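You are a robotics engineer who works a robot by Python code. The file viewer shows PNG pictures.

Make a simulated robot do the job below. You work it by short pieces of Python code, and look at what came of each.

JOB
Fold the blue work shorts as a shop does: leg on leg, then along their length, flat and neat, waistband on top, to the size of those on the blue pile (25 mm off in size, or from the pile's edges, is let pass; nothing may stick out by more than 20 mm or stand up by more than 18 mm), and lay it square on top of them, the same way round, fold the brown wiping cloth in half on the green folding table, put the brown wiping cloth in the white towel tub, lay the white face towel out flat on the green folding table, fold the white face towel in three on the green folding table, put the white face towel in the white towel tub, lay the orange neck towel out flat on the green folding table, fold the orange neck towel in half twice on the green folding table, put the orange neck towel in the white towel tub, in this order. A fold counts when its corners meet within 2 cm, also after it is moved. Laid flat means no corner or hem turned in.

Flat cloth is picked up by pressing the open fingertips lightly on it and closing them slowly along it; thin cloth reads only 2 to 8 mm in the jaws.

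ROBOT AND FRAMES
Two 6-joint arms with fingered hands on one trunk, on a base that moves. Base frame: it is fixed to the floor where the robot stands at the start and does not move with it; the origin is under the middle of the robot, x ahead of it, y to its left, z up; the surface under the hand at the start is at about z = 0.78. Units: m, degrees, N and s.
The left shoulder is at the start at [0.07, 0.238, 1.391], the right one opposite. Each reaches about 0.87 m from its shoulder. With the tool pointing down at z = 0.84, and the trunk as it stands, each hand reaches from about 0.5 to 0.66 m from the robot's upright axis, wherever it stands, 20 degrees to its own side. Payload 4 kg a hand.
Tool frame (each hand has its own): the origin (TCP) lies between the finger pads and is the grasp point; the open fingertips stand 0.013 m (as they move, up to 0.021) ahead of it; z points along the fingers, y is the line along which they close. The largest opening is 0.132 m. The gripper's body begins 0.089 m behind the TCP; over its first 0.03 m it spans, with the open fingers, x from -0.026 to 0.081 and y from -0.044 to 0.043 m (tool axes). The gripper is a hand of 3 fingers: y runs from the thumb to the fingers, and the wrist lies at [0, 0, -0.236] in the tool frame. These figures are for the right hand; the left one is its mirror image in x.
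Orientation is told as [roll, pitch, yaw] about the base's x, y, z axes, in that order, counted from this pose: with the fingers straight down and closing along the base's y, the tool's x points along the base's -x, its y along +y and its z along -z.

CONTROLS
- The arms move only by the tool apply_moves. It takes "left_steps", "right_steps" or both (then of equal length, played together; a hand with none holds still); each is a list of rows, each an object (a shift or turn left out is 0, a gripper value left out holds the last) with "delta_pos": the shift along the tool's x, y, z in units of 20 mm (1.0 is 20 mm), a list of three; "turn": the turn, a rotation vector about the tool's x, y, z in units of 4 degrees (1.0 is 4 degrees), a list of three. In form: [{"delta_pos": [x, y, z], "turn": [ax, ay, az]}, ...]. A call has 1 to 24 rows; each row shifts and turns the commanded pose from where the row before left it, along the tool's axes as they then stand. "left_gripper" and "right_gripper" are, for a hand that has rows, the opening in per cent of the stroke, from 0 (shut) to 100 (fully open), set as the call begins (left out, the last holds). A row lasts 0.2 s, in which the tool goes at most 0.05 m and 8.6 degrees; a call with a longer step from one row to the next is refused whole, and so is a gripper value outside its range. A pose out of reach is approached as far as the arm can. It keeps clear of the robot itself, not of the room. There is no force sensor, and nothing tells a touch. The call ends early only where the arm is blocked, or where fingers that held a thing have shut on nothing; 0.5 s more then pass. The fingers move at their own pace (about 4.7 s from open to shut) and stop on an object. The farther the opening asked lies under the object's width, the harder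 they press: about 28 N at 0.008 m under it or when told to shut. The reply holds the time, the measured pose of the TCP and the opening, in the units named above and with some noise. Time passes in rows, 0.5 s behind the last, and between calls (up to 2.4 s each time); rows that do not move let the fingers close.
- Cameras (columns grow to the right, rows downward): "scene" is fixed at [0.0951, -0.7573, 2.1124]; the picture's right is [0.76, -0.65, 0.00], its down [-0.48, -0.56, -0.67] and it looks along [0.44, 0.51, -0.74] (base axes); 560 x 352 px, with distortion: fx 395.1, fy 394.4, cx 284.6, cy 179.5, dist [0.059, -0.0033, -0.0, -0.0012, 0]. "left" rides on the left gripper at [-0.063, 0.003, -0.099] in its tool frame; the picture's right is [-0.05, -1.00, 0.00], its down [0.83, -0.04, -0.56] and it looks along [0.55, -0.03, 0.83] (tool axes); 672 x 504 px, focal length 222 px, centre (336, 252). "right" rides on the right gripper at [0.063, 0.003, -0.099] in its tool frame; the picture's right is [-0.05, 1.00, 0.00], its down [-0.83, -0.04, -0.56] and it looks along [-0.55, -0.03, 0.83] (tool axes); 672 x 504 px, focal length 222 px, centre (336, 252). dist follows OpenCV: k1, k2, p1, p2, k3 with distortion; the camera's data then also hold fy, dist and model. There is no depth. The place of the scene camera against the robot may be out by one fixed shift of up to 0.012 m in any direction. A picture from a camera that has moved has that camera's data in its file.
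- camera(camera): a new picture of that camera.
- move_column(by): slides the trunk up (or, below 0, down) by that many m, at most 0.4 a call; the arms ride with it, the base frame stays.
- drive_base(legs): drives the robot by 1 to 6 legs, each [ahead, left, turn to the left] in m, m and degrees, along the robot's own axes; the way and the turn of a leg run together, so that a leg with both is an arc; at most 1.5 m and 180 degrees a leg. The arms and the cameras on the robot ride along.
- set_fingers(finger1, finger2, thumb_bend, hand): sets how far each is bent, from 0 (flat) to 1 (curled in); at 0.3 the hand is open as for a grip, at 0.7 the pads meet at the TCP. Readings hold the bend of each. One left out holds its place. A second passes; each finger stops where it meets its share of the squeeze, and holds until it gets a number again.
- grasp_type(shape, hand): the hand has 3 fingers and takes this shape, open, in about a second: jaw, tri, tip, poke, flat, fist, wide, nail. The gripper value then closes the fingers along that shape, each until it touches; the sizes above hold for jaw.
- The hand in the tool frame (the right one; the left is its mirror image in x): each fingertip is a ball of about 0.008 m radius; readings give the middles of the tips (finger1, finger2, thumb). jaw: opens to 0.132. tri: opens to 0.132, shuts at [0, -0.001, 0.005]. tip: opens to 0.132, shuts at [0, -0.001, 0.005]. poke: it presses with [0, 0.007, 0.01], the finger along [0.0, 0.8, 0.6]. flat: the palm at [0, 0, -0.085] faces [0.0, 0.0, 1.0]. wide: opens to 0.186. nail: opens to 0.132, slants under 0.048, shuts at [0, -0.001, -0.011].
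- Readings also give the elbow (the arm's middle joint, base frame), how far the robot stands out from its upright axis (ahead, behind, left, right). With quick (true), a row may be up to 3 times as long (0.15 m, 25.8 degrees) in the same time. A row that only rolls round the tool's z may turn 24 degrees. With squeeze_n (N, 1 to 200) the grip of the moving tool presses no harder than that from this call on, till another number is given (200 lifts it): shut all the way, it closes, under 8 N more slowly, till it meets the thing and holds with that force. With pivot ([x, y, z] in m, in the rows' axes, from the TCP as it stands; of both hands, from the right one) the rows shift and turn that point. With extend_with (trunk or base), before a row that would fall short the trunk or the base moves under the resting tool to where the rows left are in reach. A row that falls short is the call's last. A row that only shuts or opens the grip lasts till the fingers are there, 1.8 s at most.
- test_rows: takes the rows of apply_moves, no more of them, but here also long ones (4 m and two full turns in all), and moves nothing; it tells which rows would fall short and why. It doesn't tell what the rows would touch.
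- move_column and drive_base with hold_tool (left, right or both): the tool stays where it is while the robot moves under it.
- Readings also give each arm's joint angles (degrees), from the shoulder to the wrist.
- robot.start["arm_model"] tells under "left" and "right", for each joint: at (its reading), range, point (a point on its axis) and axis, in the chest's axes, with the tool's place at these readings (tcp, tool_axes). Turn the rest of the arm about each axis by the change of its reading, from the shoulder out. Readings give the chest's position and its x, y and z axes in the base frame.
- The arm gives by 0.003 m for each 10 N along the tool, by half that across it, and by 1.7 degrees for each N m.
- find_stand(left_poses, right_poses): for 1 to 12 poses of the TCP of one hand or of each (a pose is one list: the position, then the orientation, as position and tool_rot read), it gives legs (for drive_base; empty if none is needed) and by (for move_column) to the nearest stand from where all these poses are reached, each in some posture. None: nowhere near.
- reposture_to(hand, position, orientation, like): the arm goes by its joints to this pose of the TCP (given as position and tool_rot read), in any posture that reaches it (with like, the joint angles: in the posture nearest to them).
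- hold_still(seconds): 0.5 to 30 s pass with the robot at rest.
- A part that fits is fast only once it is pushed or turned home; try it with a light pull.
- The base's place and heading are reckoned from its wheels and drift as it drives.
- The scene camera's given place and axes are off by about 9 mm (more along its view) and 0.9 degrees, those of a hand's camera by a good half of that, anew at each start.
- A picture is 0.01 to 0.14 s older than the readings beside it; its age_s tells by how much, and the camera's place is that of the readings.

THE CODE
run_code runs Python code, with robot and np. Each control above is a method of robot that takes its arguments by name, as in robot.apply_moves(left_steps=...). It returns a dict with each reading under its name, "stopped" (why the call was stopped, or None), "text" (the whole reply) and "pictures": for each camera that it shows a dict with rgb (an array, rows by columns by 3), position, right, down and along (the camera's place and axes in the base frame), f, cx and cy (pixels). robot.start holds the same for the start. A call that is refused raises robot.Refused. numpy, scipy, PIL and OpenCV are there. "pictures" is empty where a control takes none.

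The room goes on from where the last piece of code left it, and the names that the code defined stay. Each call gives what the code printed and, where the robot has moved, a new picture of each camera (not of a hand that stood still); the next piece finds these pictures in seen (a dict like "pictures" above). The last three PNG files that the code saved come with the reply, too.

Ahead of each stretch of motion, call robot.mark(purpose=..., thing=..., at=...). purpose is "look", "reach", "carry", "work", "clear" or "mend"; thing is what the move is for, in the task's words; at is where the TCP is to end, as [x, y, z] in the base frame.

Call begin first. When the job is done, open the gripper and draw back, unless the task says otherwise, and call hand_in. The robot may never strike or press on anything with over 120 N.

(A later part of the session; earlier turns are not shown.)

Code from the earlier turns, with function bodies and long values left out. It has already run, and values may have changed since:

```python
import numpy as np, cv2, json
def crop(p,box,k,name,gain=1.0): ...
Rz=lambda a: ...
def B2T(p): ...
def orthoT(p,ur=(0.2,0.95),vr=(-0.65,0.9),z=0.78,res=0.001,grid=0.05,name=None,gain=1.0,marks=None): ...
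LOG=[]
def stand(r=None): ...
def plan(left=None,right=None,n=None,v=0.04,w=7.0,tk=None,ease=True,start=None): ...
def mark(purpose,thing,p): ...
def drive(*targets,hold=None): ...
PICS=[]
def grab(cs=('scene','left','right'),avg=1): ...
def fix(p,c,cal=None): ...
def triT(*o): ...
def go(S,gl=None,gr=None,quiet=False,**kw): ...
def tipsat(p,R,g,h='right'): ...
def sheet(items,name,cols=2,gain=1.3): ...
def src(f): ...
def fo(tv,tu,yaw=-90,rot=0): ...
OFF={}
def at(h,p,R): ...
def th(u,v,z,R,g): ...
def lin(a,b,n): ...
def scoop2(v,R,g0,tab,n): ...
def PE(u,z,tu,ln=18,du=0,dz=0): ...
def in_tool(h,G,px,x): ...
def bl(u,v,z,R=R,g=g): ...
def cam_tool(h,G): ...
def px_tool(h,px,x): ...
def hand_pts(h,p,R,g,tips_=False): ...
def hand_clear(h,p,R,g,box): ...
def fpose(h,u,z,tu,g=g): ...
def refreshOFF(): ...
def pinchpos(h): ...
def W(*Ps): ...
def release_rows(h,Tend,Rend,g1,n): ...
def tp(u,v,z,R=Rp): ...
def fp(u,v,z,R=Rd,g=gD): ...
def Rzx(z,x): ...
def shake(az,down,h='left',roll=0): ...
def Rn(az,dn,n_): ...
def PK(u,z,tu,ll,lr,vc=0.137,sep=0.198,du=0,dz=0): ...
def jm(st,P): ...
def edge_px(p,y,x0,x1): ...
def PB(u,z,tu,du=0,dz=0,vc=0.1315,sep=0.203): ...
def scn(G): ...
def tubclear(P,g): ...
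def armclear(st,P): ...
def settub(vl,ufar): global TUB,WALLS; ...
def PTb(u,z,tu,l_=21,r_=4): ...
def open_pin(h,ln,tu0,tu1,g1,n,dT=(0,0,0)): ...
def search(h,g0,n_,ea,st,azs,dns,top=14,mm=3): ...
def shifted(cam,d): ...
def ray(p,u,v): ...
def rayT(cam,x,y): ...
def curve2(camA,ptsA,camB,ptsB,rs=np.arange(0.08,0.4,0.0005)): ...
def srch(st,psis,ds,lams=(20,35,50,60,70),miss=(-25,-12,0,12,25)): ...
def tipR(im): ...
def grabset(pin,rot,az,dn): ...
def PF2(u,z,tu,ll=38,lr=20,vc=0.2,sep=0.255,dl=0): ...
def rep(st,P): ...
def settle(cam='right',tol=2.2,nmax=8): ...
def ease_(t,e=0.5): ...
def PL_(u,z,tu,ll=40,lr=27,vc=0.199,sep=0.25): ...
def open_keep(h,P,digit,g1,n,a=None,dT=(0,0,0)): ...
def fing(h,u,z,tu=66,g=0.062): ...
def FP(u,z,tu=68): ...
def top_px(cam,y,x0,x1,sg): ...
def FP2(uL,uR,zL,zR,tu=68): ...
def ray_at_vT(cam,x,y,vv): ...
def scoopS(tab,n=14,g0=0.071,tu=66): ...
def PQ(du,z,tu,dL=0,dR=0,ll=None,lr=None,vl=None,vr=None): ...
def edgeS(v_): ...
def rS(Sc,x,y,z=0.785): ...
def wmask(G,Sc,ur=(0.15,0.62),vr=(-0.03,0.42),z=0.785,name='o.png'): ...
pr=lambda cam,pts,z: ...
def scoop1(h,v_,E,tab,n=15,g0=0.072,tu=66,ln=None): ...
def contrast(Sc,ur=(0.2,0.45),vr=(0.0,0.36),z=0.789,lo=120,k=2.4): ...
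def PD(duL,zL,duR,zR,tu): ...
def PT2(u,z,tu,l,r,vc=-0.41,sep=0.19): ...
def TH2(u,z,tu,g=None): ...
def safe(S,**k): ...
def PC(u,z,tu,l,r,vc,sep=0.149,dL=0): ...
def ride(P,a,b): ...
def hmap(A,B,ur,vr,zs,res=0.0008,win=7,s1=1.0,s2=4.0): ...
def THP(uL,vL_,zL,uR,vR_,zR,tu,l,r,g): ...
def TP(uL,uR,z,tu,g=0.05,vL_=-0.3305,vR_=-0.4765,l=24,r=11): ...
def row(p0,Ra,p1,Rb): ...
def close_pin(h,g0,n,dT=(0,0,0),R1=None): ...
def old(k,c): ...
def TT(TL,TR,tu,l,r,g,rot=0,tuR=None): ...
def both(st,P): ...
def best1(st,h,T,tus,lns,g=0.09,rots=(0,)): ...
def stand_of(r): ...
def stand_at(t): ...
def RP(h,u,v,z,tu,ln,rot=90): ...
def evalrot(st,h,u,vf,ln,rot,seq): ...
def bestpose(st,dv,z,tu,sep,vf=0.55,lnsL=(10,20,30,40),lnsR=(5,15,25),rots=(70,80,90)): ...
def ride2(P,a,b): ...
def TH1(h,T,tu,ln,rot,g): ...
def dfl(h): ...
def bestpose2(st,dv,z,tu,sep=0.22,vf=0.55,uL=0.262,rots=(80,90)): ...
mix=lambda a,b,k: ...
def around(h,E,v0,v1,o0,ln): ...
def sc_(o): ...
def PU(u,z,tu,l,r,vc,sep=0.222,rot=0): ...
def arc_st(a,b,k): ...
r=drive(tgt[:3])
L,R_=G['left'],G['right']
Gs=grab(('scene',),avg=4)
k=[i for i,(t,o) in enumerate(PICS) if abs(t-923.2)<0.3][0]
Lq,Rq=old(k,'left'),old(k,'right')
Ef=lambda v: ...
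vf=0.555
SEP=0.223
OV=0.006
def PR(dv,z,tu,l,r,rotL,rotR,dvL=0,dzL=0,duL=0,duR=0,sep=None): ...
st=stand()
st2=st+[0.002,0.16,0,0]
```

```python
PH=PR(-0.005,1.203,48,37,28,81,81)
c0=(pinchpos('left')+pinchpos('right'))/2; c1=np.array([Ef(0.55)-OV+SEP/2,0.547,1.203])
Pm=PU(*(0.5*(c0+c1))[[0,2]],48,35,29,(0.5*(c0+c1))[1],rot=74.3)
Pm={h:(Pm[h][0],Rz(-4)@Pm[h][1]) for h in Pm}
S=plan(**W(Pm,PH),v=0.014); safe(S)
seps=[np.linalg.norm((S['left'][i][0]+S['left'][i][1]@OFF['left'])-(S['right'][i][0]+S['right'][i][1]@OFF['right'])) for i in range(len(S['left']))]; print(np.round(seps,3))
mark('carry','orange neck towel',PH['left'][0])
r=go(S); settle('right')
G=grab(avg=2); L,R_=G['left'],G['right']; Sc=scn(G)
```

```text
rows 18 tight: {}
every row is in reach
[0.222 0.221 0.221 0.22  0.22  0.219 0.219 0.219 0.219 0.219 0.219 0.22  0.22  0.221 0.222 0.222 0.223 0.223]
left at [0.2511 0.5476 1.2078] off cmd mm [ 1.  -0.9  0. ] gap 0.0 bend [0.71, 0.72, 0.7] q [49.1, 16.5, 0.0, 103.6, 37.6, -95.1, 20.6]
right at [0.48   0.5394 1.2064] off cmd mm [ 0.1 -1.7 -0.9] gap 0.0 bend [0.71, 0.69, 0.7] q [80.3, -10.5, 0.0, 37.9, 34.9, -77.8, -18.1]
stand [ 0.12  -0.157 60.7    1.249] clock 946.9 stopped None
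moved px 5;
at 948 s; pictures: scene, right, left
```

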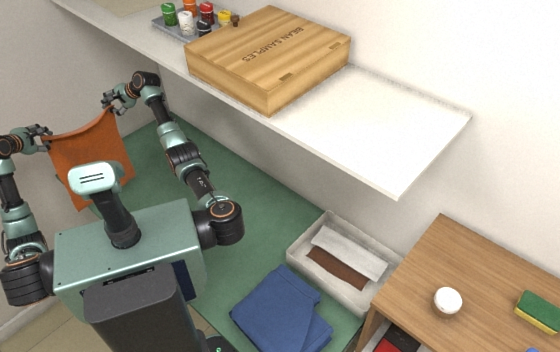

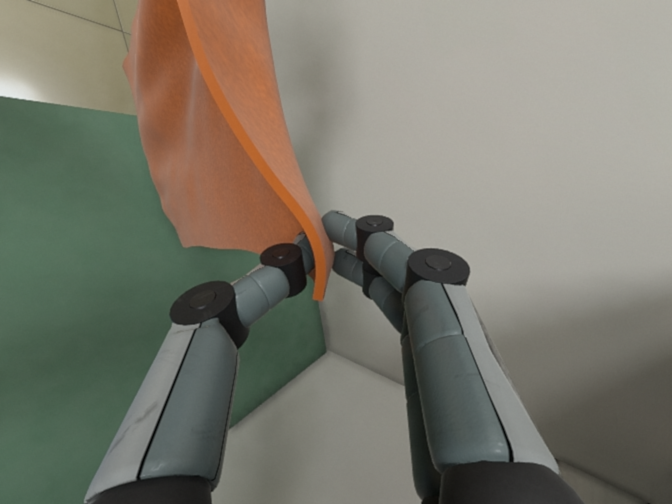

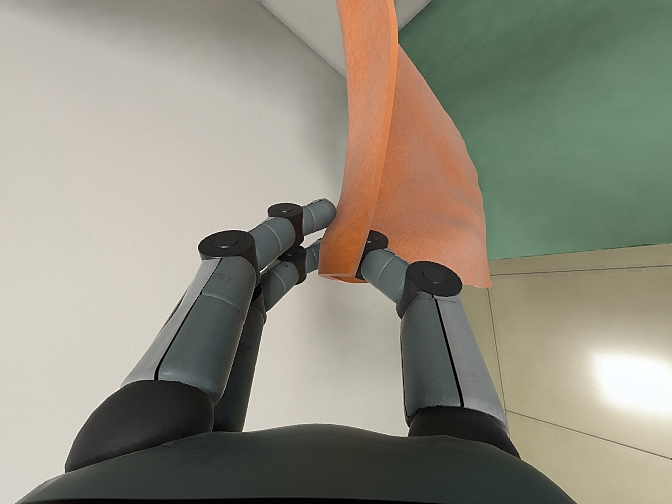

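```python
print('left corner',triT((L,491,288),(R_,122,66)),' right corner',triT((R_,183,247),(Sc,136,176)))
for z in(0.80,0.81): print(z,pr(L,[(491,288),(485,215),(472,160),(440,105),(402,47)],z),pr(R_,[(183,247),(165,205),(145,150),(133,100),(122,66)],z))
print('edge',pr(L,[(490,260),(580,251),(670,242)],0.781),pr(R_,[(3,96),(70,106),(134,116)],0.781))
print(pinchpos('left'),pinchpos('right'))
crop(L,(300,0,520,320),3,'a.png',gain=1.1); crop(R_,(110,0,350,320),3,'b.png',gain=1.4)
```

```text
left corner (array([0.2088, 0.5547, 0.8207]), array([0.0029, 0.0029]))  right corner (array([0.4961, 0.5595, 0.7919]), array([0.0063, 0.0063]))
0.8 [[0.208, 0.562], [0.344, 0.551], [0.459, 0.555], [0.613, 0.596], [0.833, 0.661]] [[0.49, 0.56], [0.412, 0.554], [0.322, 0.55], [0.246, 0.556], [0.198, 0.556]]
0.81 [[0.208, 0.56], [0.341, 0.549], [0.455, 0.553], [0.605, 0.593], [0.821, 0.657]] [[0.489, 0.558], [0.413, 0.552], [0.324, 0.549], [0.25, 0.554], [0.204, 0.554]]
edge [[0.26, 0.559], [0.257, 0.442], [0.256, 0.363]] [[0.258, 0.427], [0.26, 0.483], [0.263, 0.554]]
[0.2553 0.5491 1.203 ] [0.4774 0.543  1.2021]
at 948 s; pictures: a.png, b.png
```

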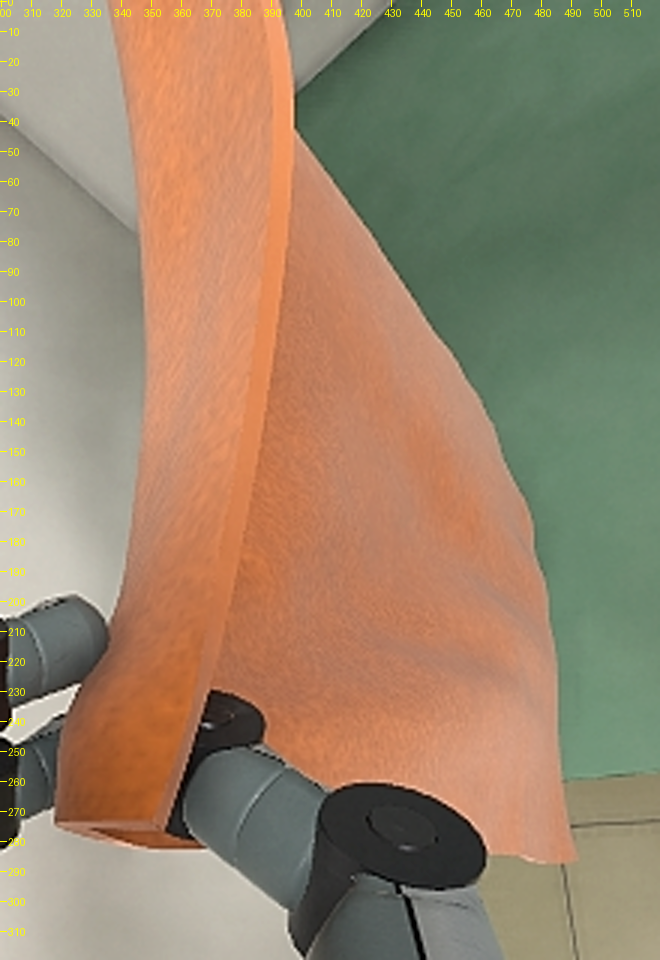

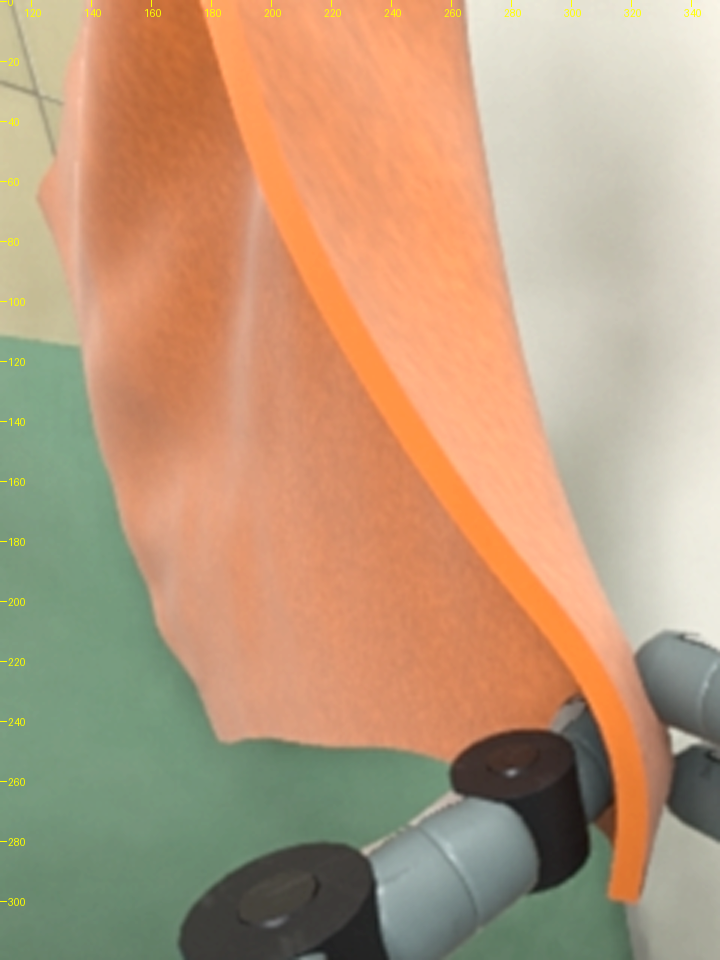

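```python
OV=0.011
PH=PR(-0.005,1.197,48,37,28,81,81,dzL=-0.013,sep=0.226); SEP=0.226
S=plan(**W(PH),v=0.006); safe(S); r=go(S,quiet=True); settle('right')
G=grab(avg=2); L,R_=G['left'],G['right']; Sc=scn(G)
def omask(im):
    im=cv2.GaussianBlur(im,(0,0),0.7).astype(int); return ((im[...,0]-im[...,2])>38)&(im[...,0]>im[...,1]+18)
crop(L,(400,180,520,320),6,'a.png',gain=1.1); crop(R_,(100,20,260,280),4,'b.png',gain=1.4); print(pinchpos('left'),pinchpos('right'))
```

```text
rows 5 tight: {}
every row is in reach
moved px 0; [0.2504 0.5495 1.1836] [0.4755 0.5438 1.1973]
at 950 s; pictures: scene, right, left, a.png, b.png
```

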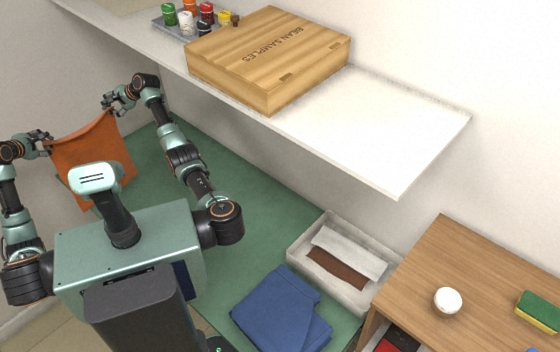

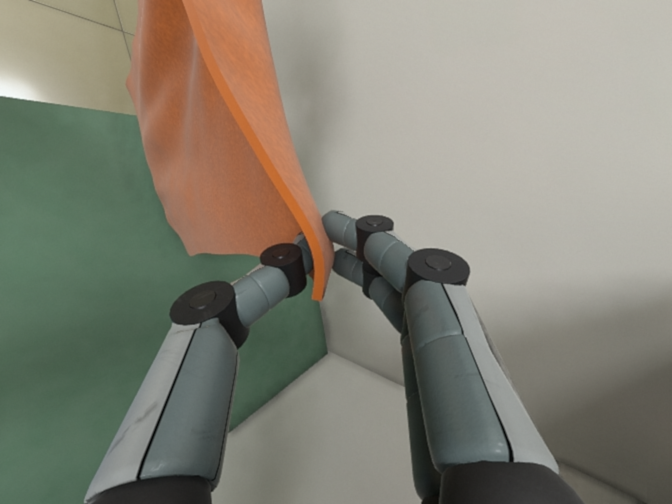

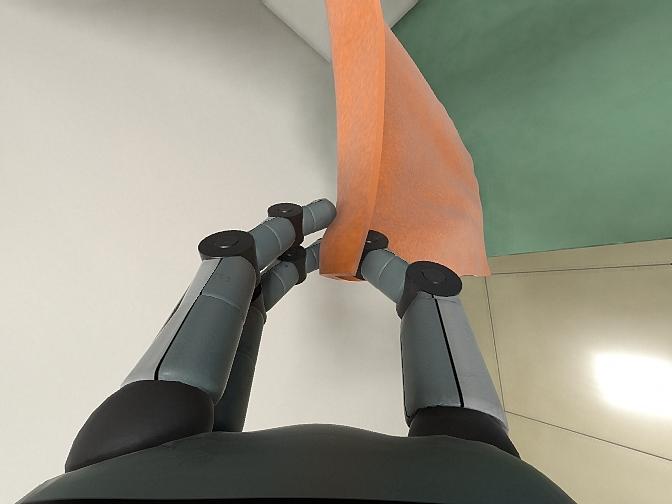

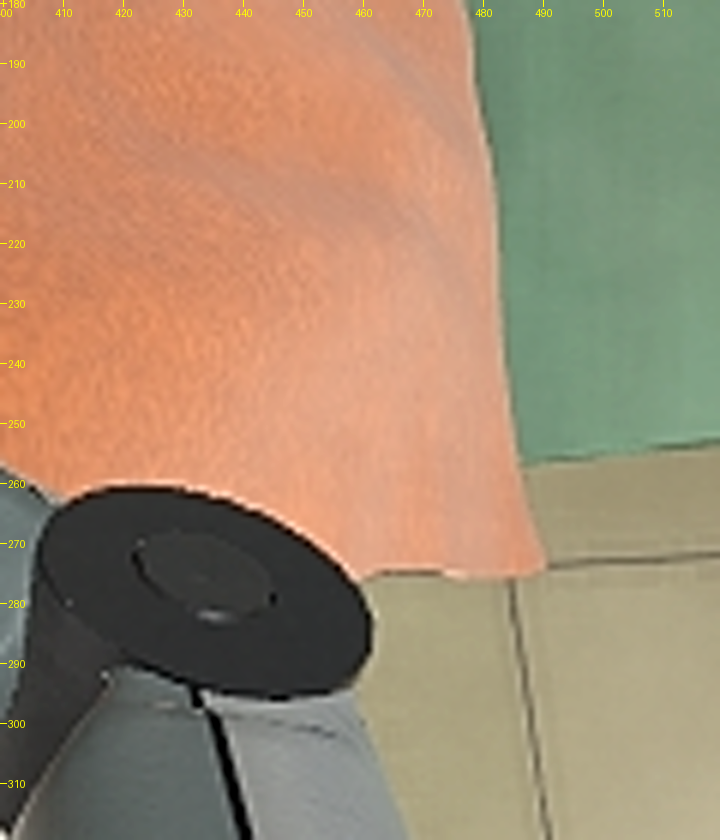

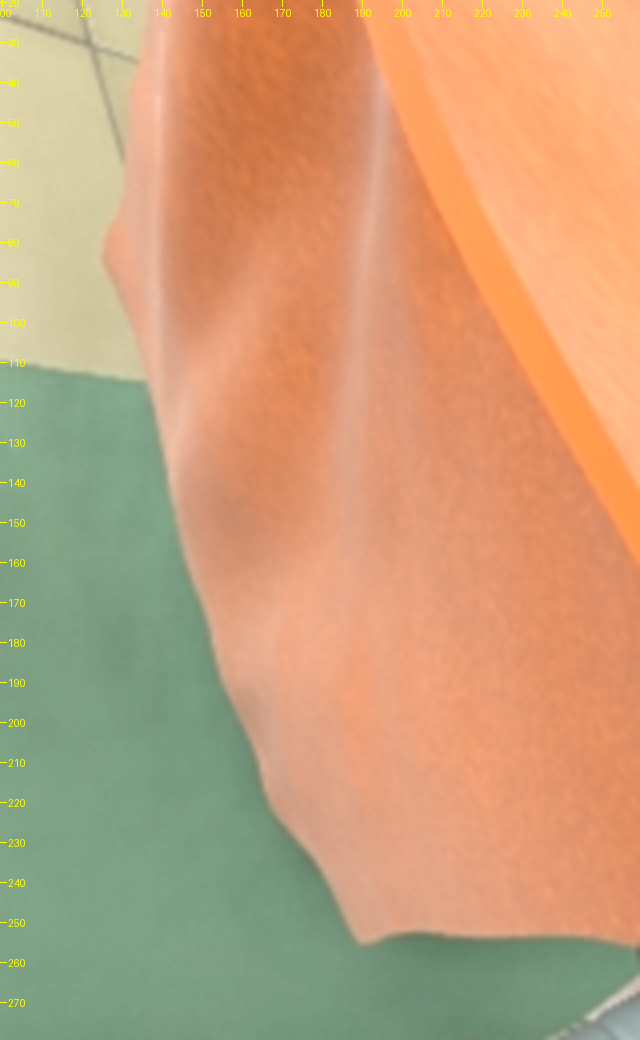

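```python
print('left corner',triT((L,490.5,274.5),(R_,125,84)))
for z in(0.79,0.80): print(z,pr(L,[(490.5,274.5)],z),pr(R_,[(189.5,255),(167,221),(143,140),(125,84)],z))
```

```text
left corner (array([0.2276, 0.5522, 0.8069]), array([0.0019, 0.0019]))
0.79 [[0.228, 0.557]] [[0.505, 0.568], [0.437, 0.55], [0.302, 0.553], [0.22, 0.553]]
0.8 [[0.228, 0.555]] [[0.504, 0.566], [0.438, 0.549], [0.306, 0.551], [0.224, 0.552]]
at 950 s; pictures: none, as the robot has not moved
```

```python
OV=0.014
Ws=[PR(-0.035,1.168,47,37,28,81,81,dzL=-0.013),PR(-0.085,1.126,44,38,28,81,81,dzL=-0.013),PR(-0.165,1.046,36,39,29,80,80,dzL=-0.013),PR(-0.24,0.957,26,39,30,79,80,dzL=-0.013),PR(-0.28,0.886,18,40,29,78,80,dzL=-0.010,dvL=-0.002)]
S=plan(**W(*Ws),v=0.024); safe(S)
mark('work','orange neck towel',PR(-0.042,0.803,0,37,26,87,87)['right'][0])
r=go(S)
G=grab(avg=2); L,R_=G['left'],G['right']; Sc=scn(G)
```

```text
rows 24 tight: {'right j2': (8.632, 23), 'right j5': (7.277, 20), 'left j3': (11.034, 16), 'left j2': (10.097, 23)}
every row is in reach
left at [0.2371 0.2746 0.8812] off cmd mm [1.2 0.2 0.2] gap 0.0 bend [0.71, 0.72, 0.7] q [-10.2, 0.3, 0.0, 128.9, 33.1, -88.6, 19.2]
right at [0.4686 0.2675 0.8914] off cmd mm [-0.1 -0.9  0.1] gap 0.0 bend [0.71, 0.7, 0.7] q [23.6, -2.4, 0.0, 94.5, 32.3, -107.9, -10.1]
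stand [ 0.119 -0.159 60.7    1.249] clock 955.8 stopped None
at 956 s; pictures: scene, right, left
```

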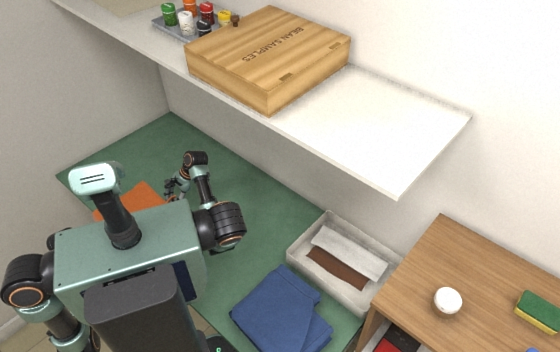

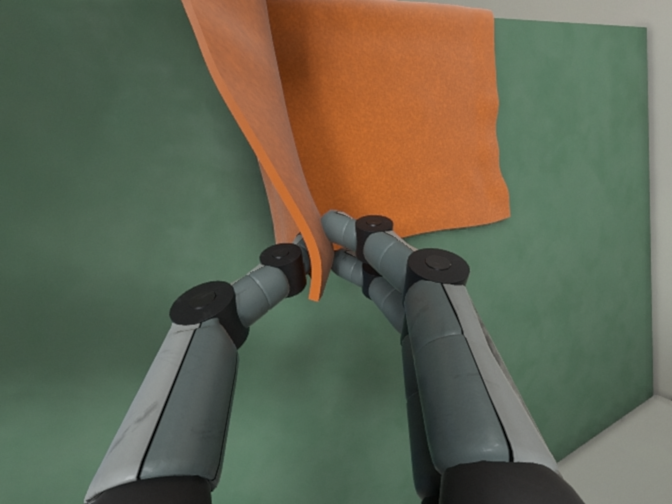

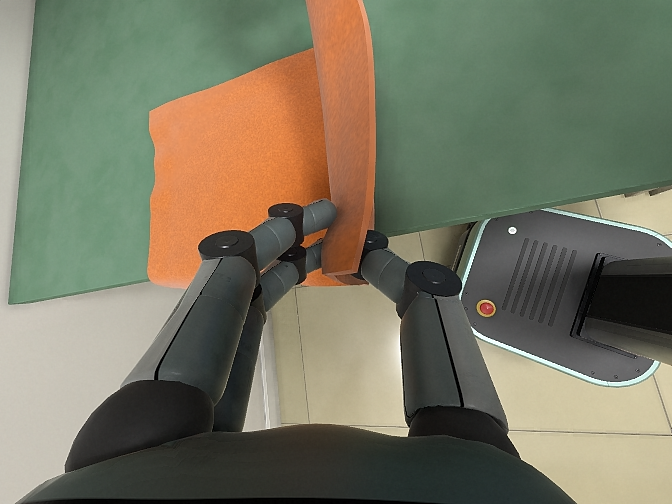

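```python
cz=0.785
print('R far hem',pr(R_,[(510,216),(508,190),(499,160),(497,100),(496,50),(494,16)],cz),'\nR right side',pr(R_,[(460,227),(405,237),(335,251)],cz))
print('L far hem',pr(L,[(150,111),(155,150),(151,200),(149,260),(151,282)],cz),'\nL right side',pr(L,[(200,92),(260,68),(312,48)],cz))
print('edge R',pr(R_,[(500,18),(570,22),(645,27)],0.781),'edge L',pr(L,[(10,304),(80,292),(145,281)],0.781))
a=orthoT(L,(0.2,0.56),(0.2,0.64),z=cz,res=0.0006,grid=0.05); b=orthoT(R_,(0.2,0.56),(0.2,0.64),z=cz,res=0.0006,grid=0.05)
sheet([a,b],'a.png',gain=1.2); crop(L,(130,240,400,310),4,'b.png',gain=1.1)
print(pinchpos('left'),pinchpos('right'))
```

```text
R far hem [[0.499, 0.538], [0.466, 0.54], [0.427, 0.531], [0.357, 0.539], [0.301, 0.547], [0.264, 0.55]] 
R right side [[0.495, 0.457], [0.489, 0.38], [0.484, 0.299]]
L far hem [[0.503, 0.538], [0.438, 0.53], [0.366, 0.54], [0.285, 0.546], [0.256, 0.544]] 
L right side [[0.495, 0.447], [0.489, 0.355], [0.483, 0.287]]
edge R [[0.263, 0.565], [0.266, 0.691], [0.271, 0.865]] edge L [[0.272, 0.868], [0.265, 0.69], [0.26, 0.56]]
[0.241  0.2732 0.8762] [0.4656 0.2687 0.8861]
at 956 s; pictures: a.png, b.png
```

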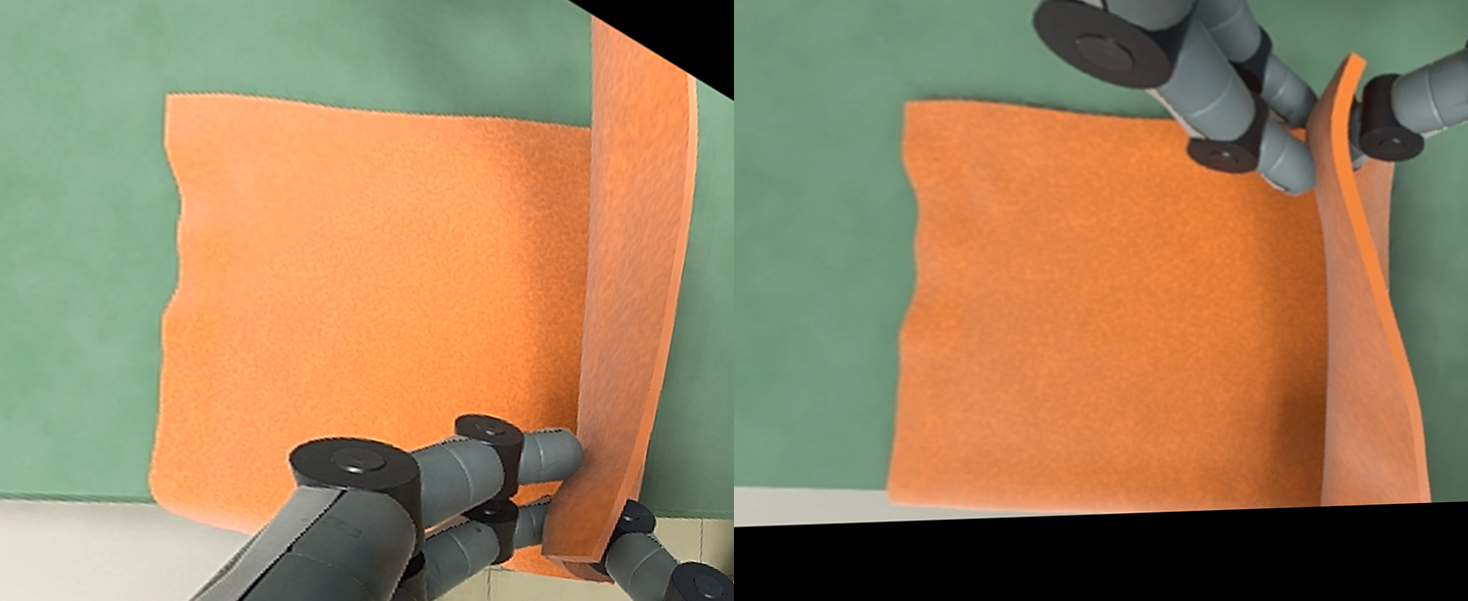

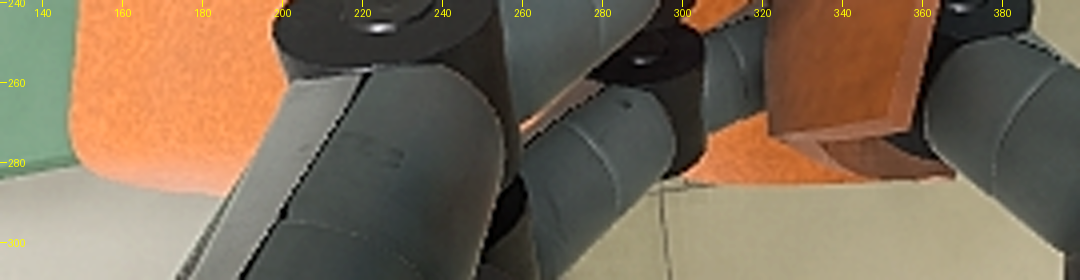

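```python
st0=stand(); tgt=st0+[0.003,0.175,0,0]
r=drive(tgt[:3])
G=grab(avg=2); L,R_=G['left'],G['right']; Sc=scn(G); print(pinchpos('left'),pinchpos('right'))
```

```text
legs [[0.154, 0.083, 0.0]] took 2.1
left at [0.2435 0.4465 0.8812] off cmd mm [0. 0. 0.] gap 0.0 bend [0.71, 0.72, 0.7] q [-10.2, 0.3, 0.0, 128.9, 33.2, -88.8, 19.3]
right at [0.4748 0.4394 0.8916] off cmd mm [0. 0. 0.] gap 0.0 bend [0.71, 0.7, 0.7] q [23.6, -2.4, 0.0, 94.4, 32.7, -107.7, -10.1]
stand [ 0.124  0.014 60.3    1.249] clock 957.9 stopped None
[0.2473 0.4451 0.8762] [0.4717 0.4405 0.8863]
at 958 s; pictures: scene, right, left
```

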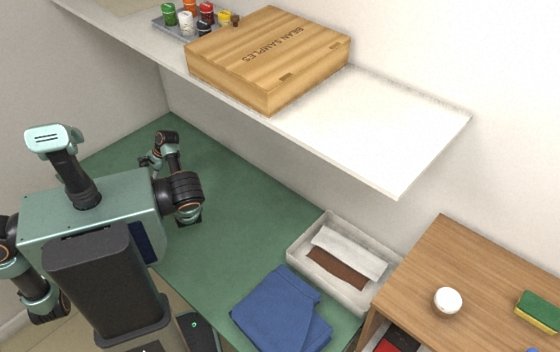

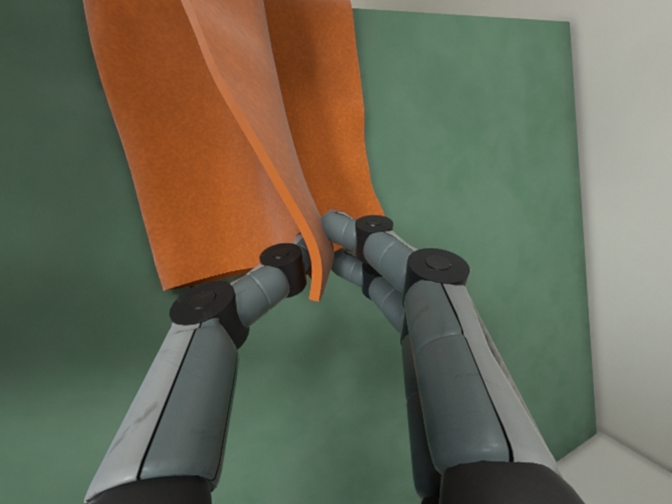

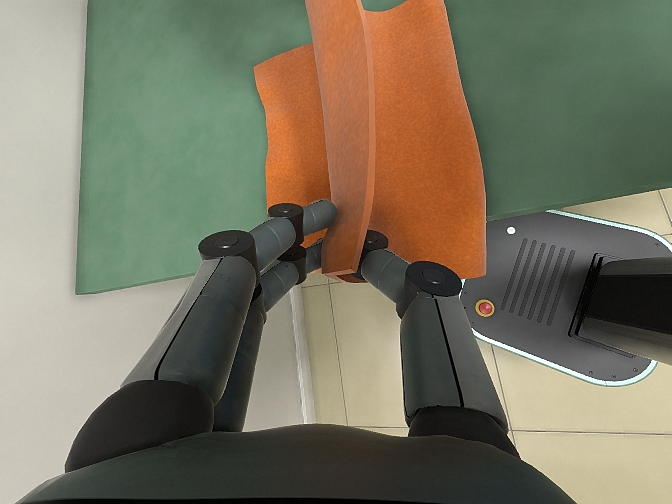

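```python
def meas_fold():
    a=orthoT(L,(0.2,0.56),(0.26,0.62),z=cz,res=0.0006,grid=0.05); b=orthoT(R_,(0.2,0.56),(0.26,0.62),z=cz,res=0.0006,grid=0.05); sheet([a,b],'a.png',gain=1.2)
meas_fold()
print('C',pr(L,[(254,67)],cz),'far hem L',pr(L,[(266,130),(267,200)],cz),'R',pr(R_,[(383,214),(364,130),(353,10)],cz))
for z in(0.79,0.797): print(z,'crease L',pr(L,[(444,2),(462,90),(483,170),(487,220),(486,276)],z),'R',pr(R_,[(163,290),(135,190),(100,80),(84,2)],z))
print('edge',pr(R_,[(360,9),(460,15),(568,21)],0.781),pr(L,[(77,294),(170,279),(495,218)],0.781))
print('side R',pr(R_,[(170,289),(210,279),(250,269)],0.79))
```

```text
C [[0.501, 0.533]] far hem L [[0.41, 0.528], [0.326, 0.537]] R [[0.465, 0.531], [0.378, 0.529], [0.268, 0.543]]
0.79 crease L [[0.466, 0.322], [0.371, 0.328], [0.294, 0.33], [0.251, 0.337], [0.207, 0.349]] R [[0.483, 0.32], [0.403, 0.325], [0.323, 0.326], [0.272, 0.332]]
0.797 crease L [[0.458, 0.325], [0.366, 0.331], [0.291, 0.333], [0.25, 0.34], [0.208, 0.351]] R [[0.483, 0.323], [0.405, 0.327], [0.328, 0.329], [0.278, 0.335]]
edge [[0.263, 0.554], [0.266, 0.679], [0.27, 0.864]] [[0.271, 0.865], [0.263, 0.688], [0.253, 0.328]]
side R [[0.484, 0.325], [0.485, 0.355], [0.485, 0.389]]
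at 958 s; pictures: a.png
```

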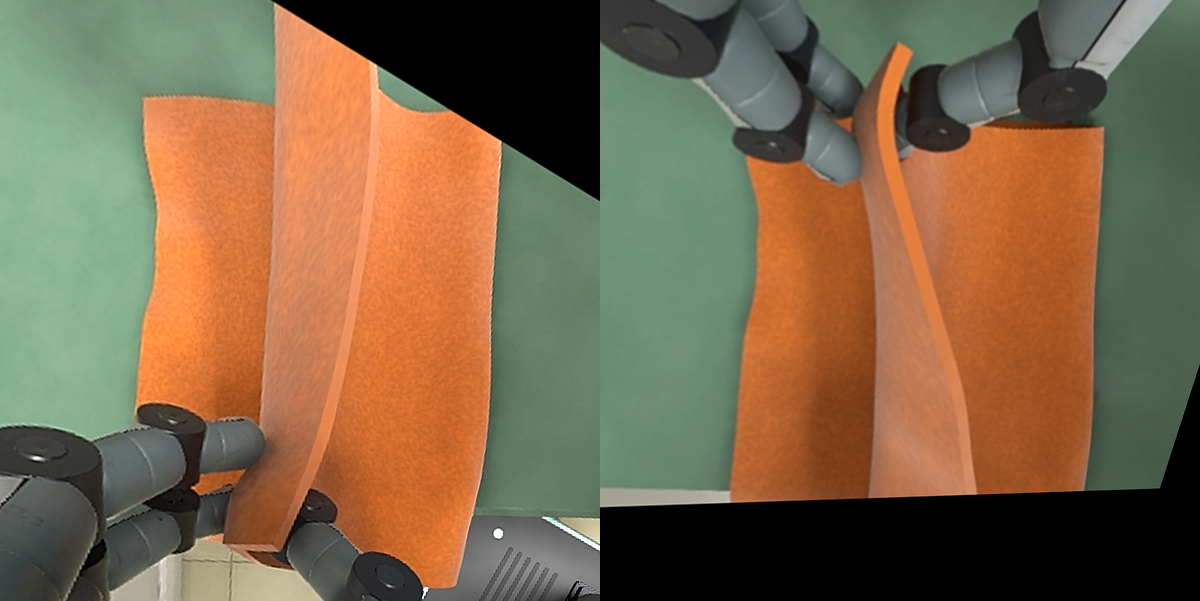

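```python
def PF(uL,vL_,zL,uR,vR_,zR,tu,l,r,rotL=87,rotR=87): return {'left':at('left',[uL,vL_,zL],fo(-l,tu,rot=rotL)),'right':at('right',[uR,vR_,zR],fo(r,tu,rot=rotR))}
st=stand()
for tu,l,r_ in((0,36,26),(-6,36,26),(-10,36,24),(-6,36,22)):
    P=PF(0.246,0.498,0.803,0.476,0.501,0.804,tu,l,r_); print(tu,l,r_,both(st,P),rep(st,P),tipsat(*P['right'],0)[:,2].round(4))
Ws=[PF(0.247,0.466,0.853,0.474,0.466,0.860,9,38,28,83,84),PF(0.246,0.486,0.822,0.476,0.489,0.825,0,36,26)]
S=plan(**W(*Ws),v=0.012); safe(S); r=go(S,quiet=True)
G=grab(avg=2); L,R_=G['left'],G['right']; Sc=scn(G); print(pinchpos('left'),pinchpos('right')); meas_fold()
```

```text
0 36 26 (11.0, 'rtable', 0.137) l:[2, 6, 106, 37, -89, 33] m15 r:[51, -8, 34, 20, -95, -20] m10 [0.8101 0.7996 0.8058]
-6 36 26 None l:[5, 7, 102, 41, -92, 36] m16 r:X [0.8092 0.7987 0.8065]
-10 36 24 None l:[7, 8, 99, 44, -94, 38] m17 r:X [0.8082 0.7986 0.8071]
-6 36 22 None l:[5, 7, 102, 41, -92, 36] m16 r:X [0.8085 0.7995 0.8066]
rows 9 tight: {'left j2': (10.669, 0), 'right j2': (8.308, 0), 'right j5': (6.505, 2)}
every row is in reach
[0.2461 0.4868 0.8222] [0.4759 0.4893 0.8249]
at 961 s; pictures: scene, right, left, a.png
```

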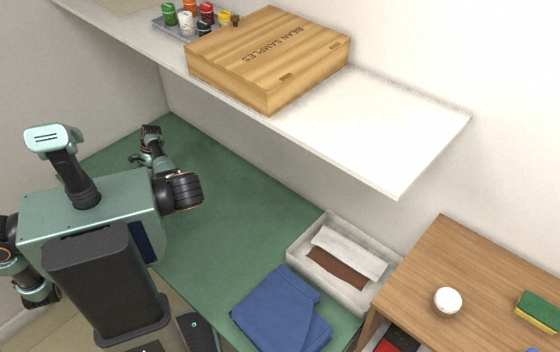

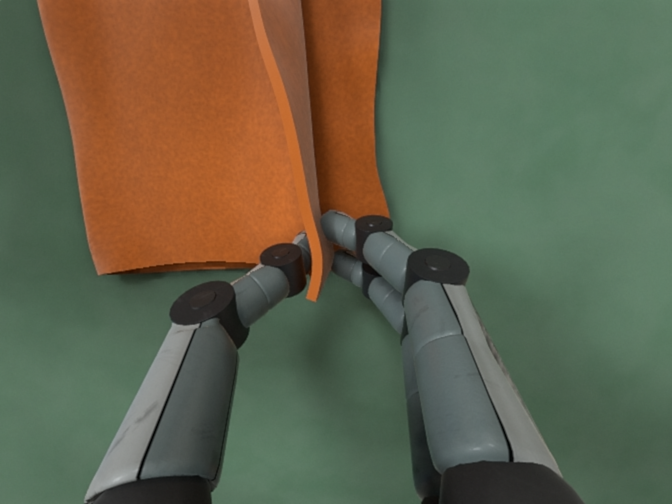

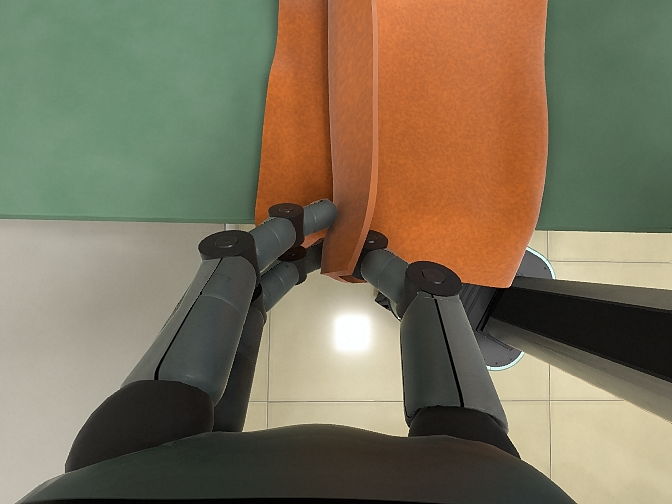

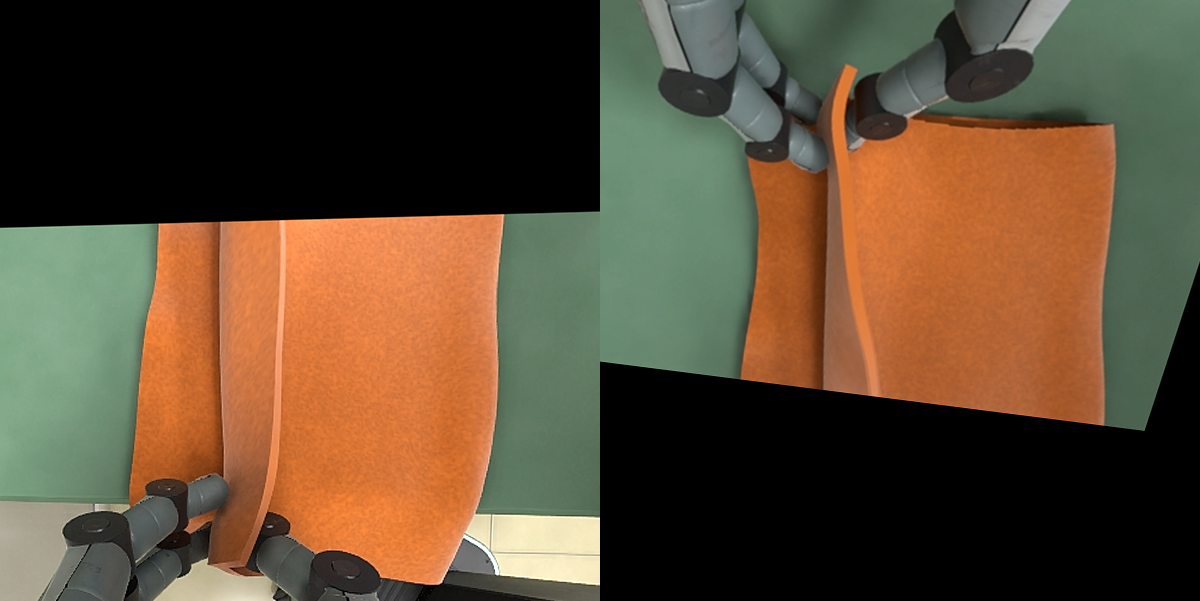

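```python
for z in(0.79,0.797): print(z,'crease L',pr(L,[(547,2),(546,80),(548,140),(540,215),(511,287)],z),'R',pr(R_,[(98,274),(80,190),(64,100),(38,2)],z))
print('far',pr(L,[(279,2),(272,70),(261,150),(255,220)],cz),pr(R_,[(389,216),(376,150),(381,5)],cz))
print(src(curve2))
crop(R_,(230,0,400,310),4,'a.png',gain=1.5); crop(L,(280,0,450,310),4,'b.png',gain=1.2)
```

```text
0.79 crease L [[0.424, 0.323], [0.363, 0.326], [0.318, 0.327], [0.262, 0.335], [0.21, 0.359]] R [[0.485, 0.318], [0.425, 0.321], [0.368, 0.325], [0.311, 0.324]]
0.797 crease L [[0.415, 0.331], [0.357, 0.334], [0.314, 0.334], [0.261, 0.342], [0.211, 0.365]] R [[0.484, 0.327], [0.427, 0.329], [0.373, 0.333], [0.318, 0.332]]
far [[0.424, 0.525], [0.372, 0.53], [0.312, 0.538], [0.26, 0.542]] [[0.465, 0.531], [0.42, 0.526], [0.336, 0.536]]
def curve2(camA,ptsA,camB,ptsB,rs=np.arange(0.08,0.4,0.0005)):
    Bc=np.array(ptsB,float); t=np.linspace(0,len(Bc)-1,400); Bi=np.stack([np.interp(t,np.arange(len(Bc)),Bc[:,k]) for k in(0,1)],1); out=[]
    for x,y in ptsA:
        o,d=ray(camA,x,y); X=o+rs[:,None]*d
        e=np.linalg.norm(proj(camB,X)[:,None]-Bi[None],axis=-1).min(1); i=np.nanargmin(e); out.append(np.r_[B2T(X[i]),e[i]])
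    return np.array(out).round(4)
at 961 s; pictures: a.png, b.png
```

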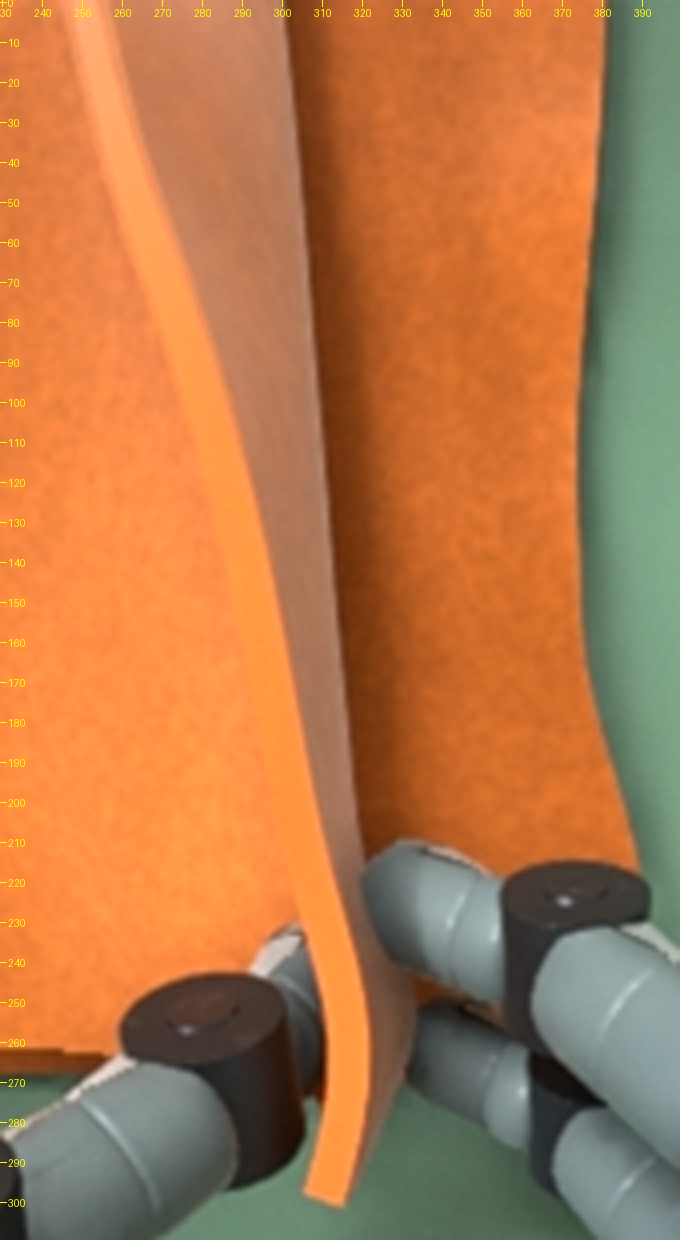

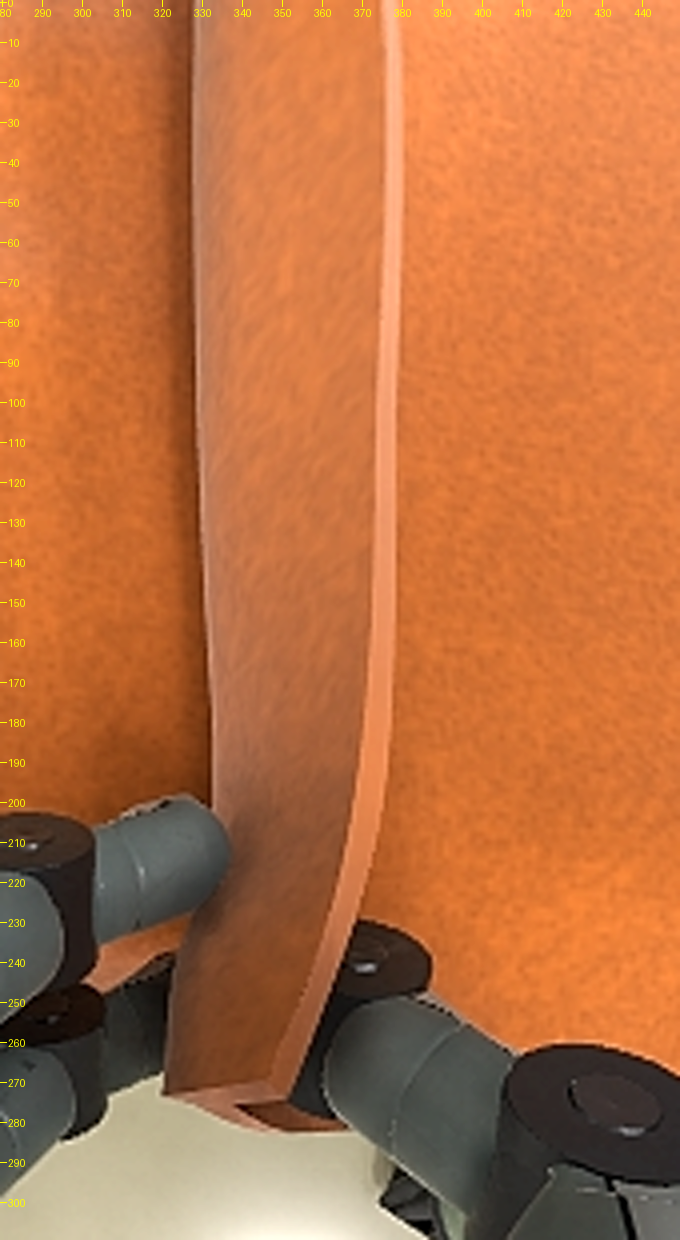

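```python
Pe=PF(0.2445,0.502,0.8035,0.477,0.5065,0.8045,1,36,26)
S=plan(**W(PF(0.245,0.497,0.812,0.4765,0.501,0.814,0,36,26),Pe),v=0.007); safe(S); r=go(S,quiet=True)
G=grab(avg=2); L,R_=G['left'],G['right']; Sc=scn(G); print(pinchpos('left'),pinchpos('right')); meas_fold()
for h in S: dfl(h)
```

```text
rows 6 tight: {'right j2': (9.965, 0)}
every row is in reach
[0.2448 0.5023 0.8035] [0.4774 0.5064 0.8038]
left dp [0.3 0.3 0. ] tips [[0.2553, 0.5072, 0.8098], [0.2336, 0.5071, 0.7988], [0.2435, 0.4965, 0.8043]] bend [0.71, 0.72, 0.7] thumb tool [0.0001, -0.008, 0.0049]
right dp [ 0.4 -0.1 -0.7] tips [[0.4682, 0.5111, 0.8095], [0.4893, 0.5154, 0.7986], [0.4775, 0.4982, 0.8042]] bend [0.71, 0.7, 0.7] thumb tool [0.0, -0.0093, 0.0054]
at 963 s; pictures: scene, right, left, a.png
```

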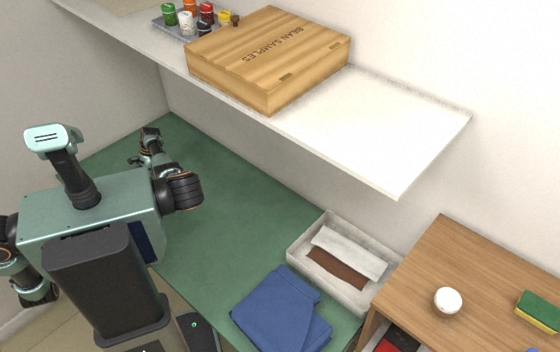

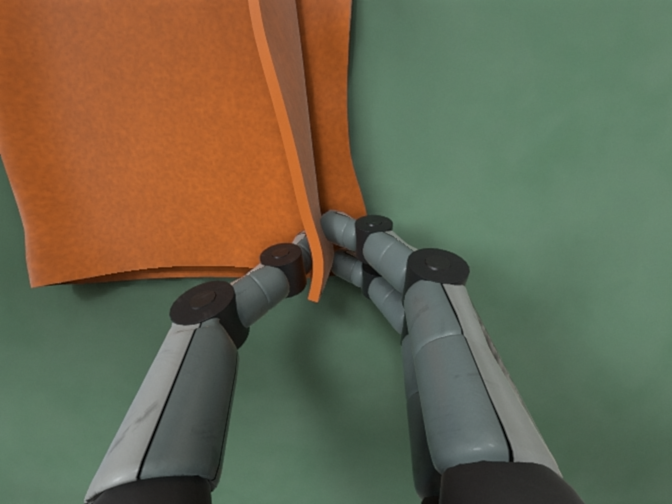

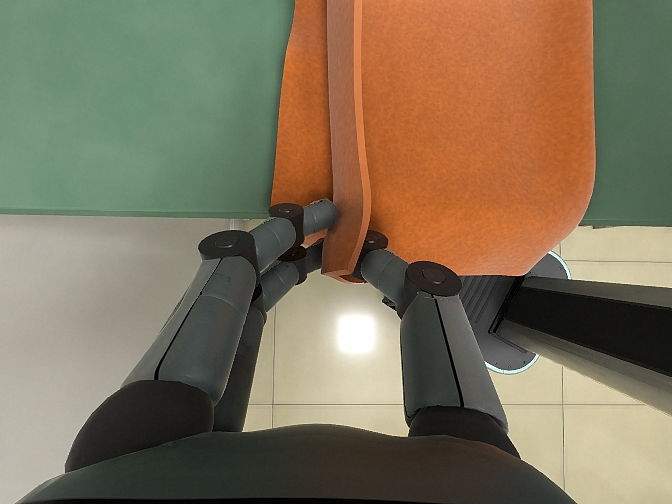

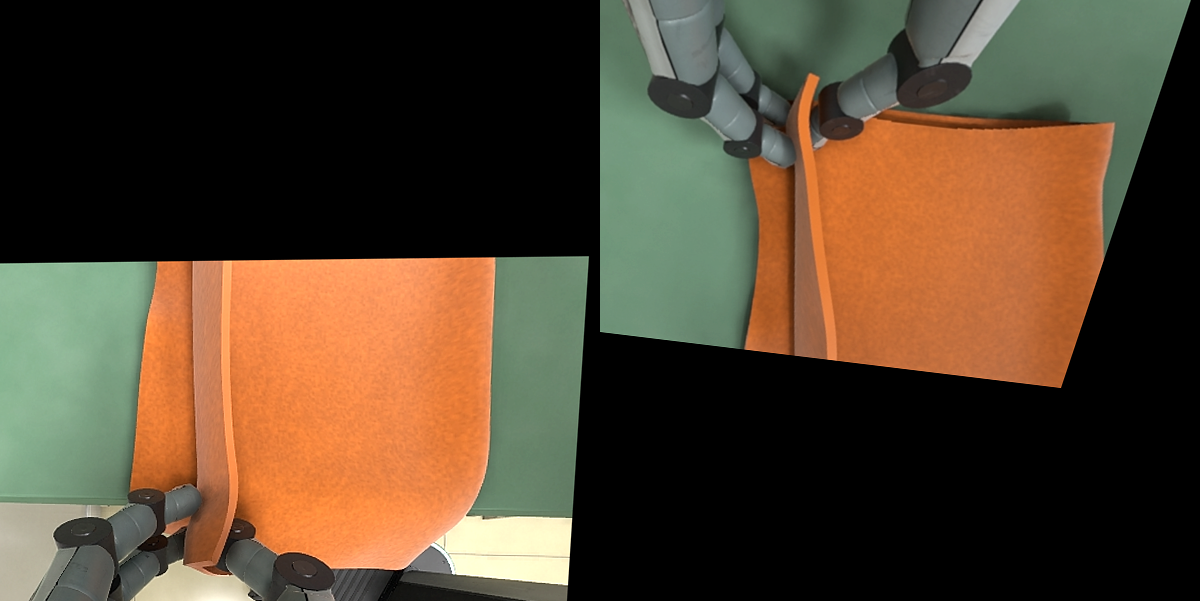

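```python
for z in(0.788,0.794,0.80): print(z,'crease L',pr(L,[(592,2),(594,80),(596,150),(582,218)],z),'R',pr(R_,[(32,288),(23,230),(3,165)],z))
G0={c:fix(p,c) for c,p in PICS[-2][1].items()}
print(triT((R_,32,288),(G0['right'],98,274)))
print('far',pr(L,[(295,2),(283,70),(276,150),(271,205)],cz),pr(R_,[(366,214),(349,150),(351,5)],cz))
crop(R_,(0,200,300,320),4,'a.png',gain=1.5)
```

```text
0.788 crease L [[0.4, 0.327], [0.347, 0.328], [0.3, 0.329], [0.255, 0.341]] R [[0.487, 0.317], [0.451, 0.322], [0.412, 0.322]]
0.794 crease L [[0.393, 0.334], [0.342, 0.336], [0.297, 0.337], [0.254, 0.348]] R [[0.486, 0.325], [0.451, 0.331], [0.415, 0.331]]
0.8 crease L [[0.386, 0.342], [0.337, 0.343], [0.294, 0.344], [0.253, 0.355]] R [[0.485, 0.334], [0.452, 0.339], [0.417, 0.339]]
(array([0.486 , 0.3147, 0.7868]), array([0.001, 0.001]))
far [[0.402, 0.526], [0.355, 0.534], [0.302, 0.539], [0.266, 0.542]] [[0.464, 0.531], [0.427, 0.525], [0.353, 0.533]]
at 963 s; pictures: a.png
```

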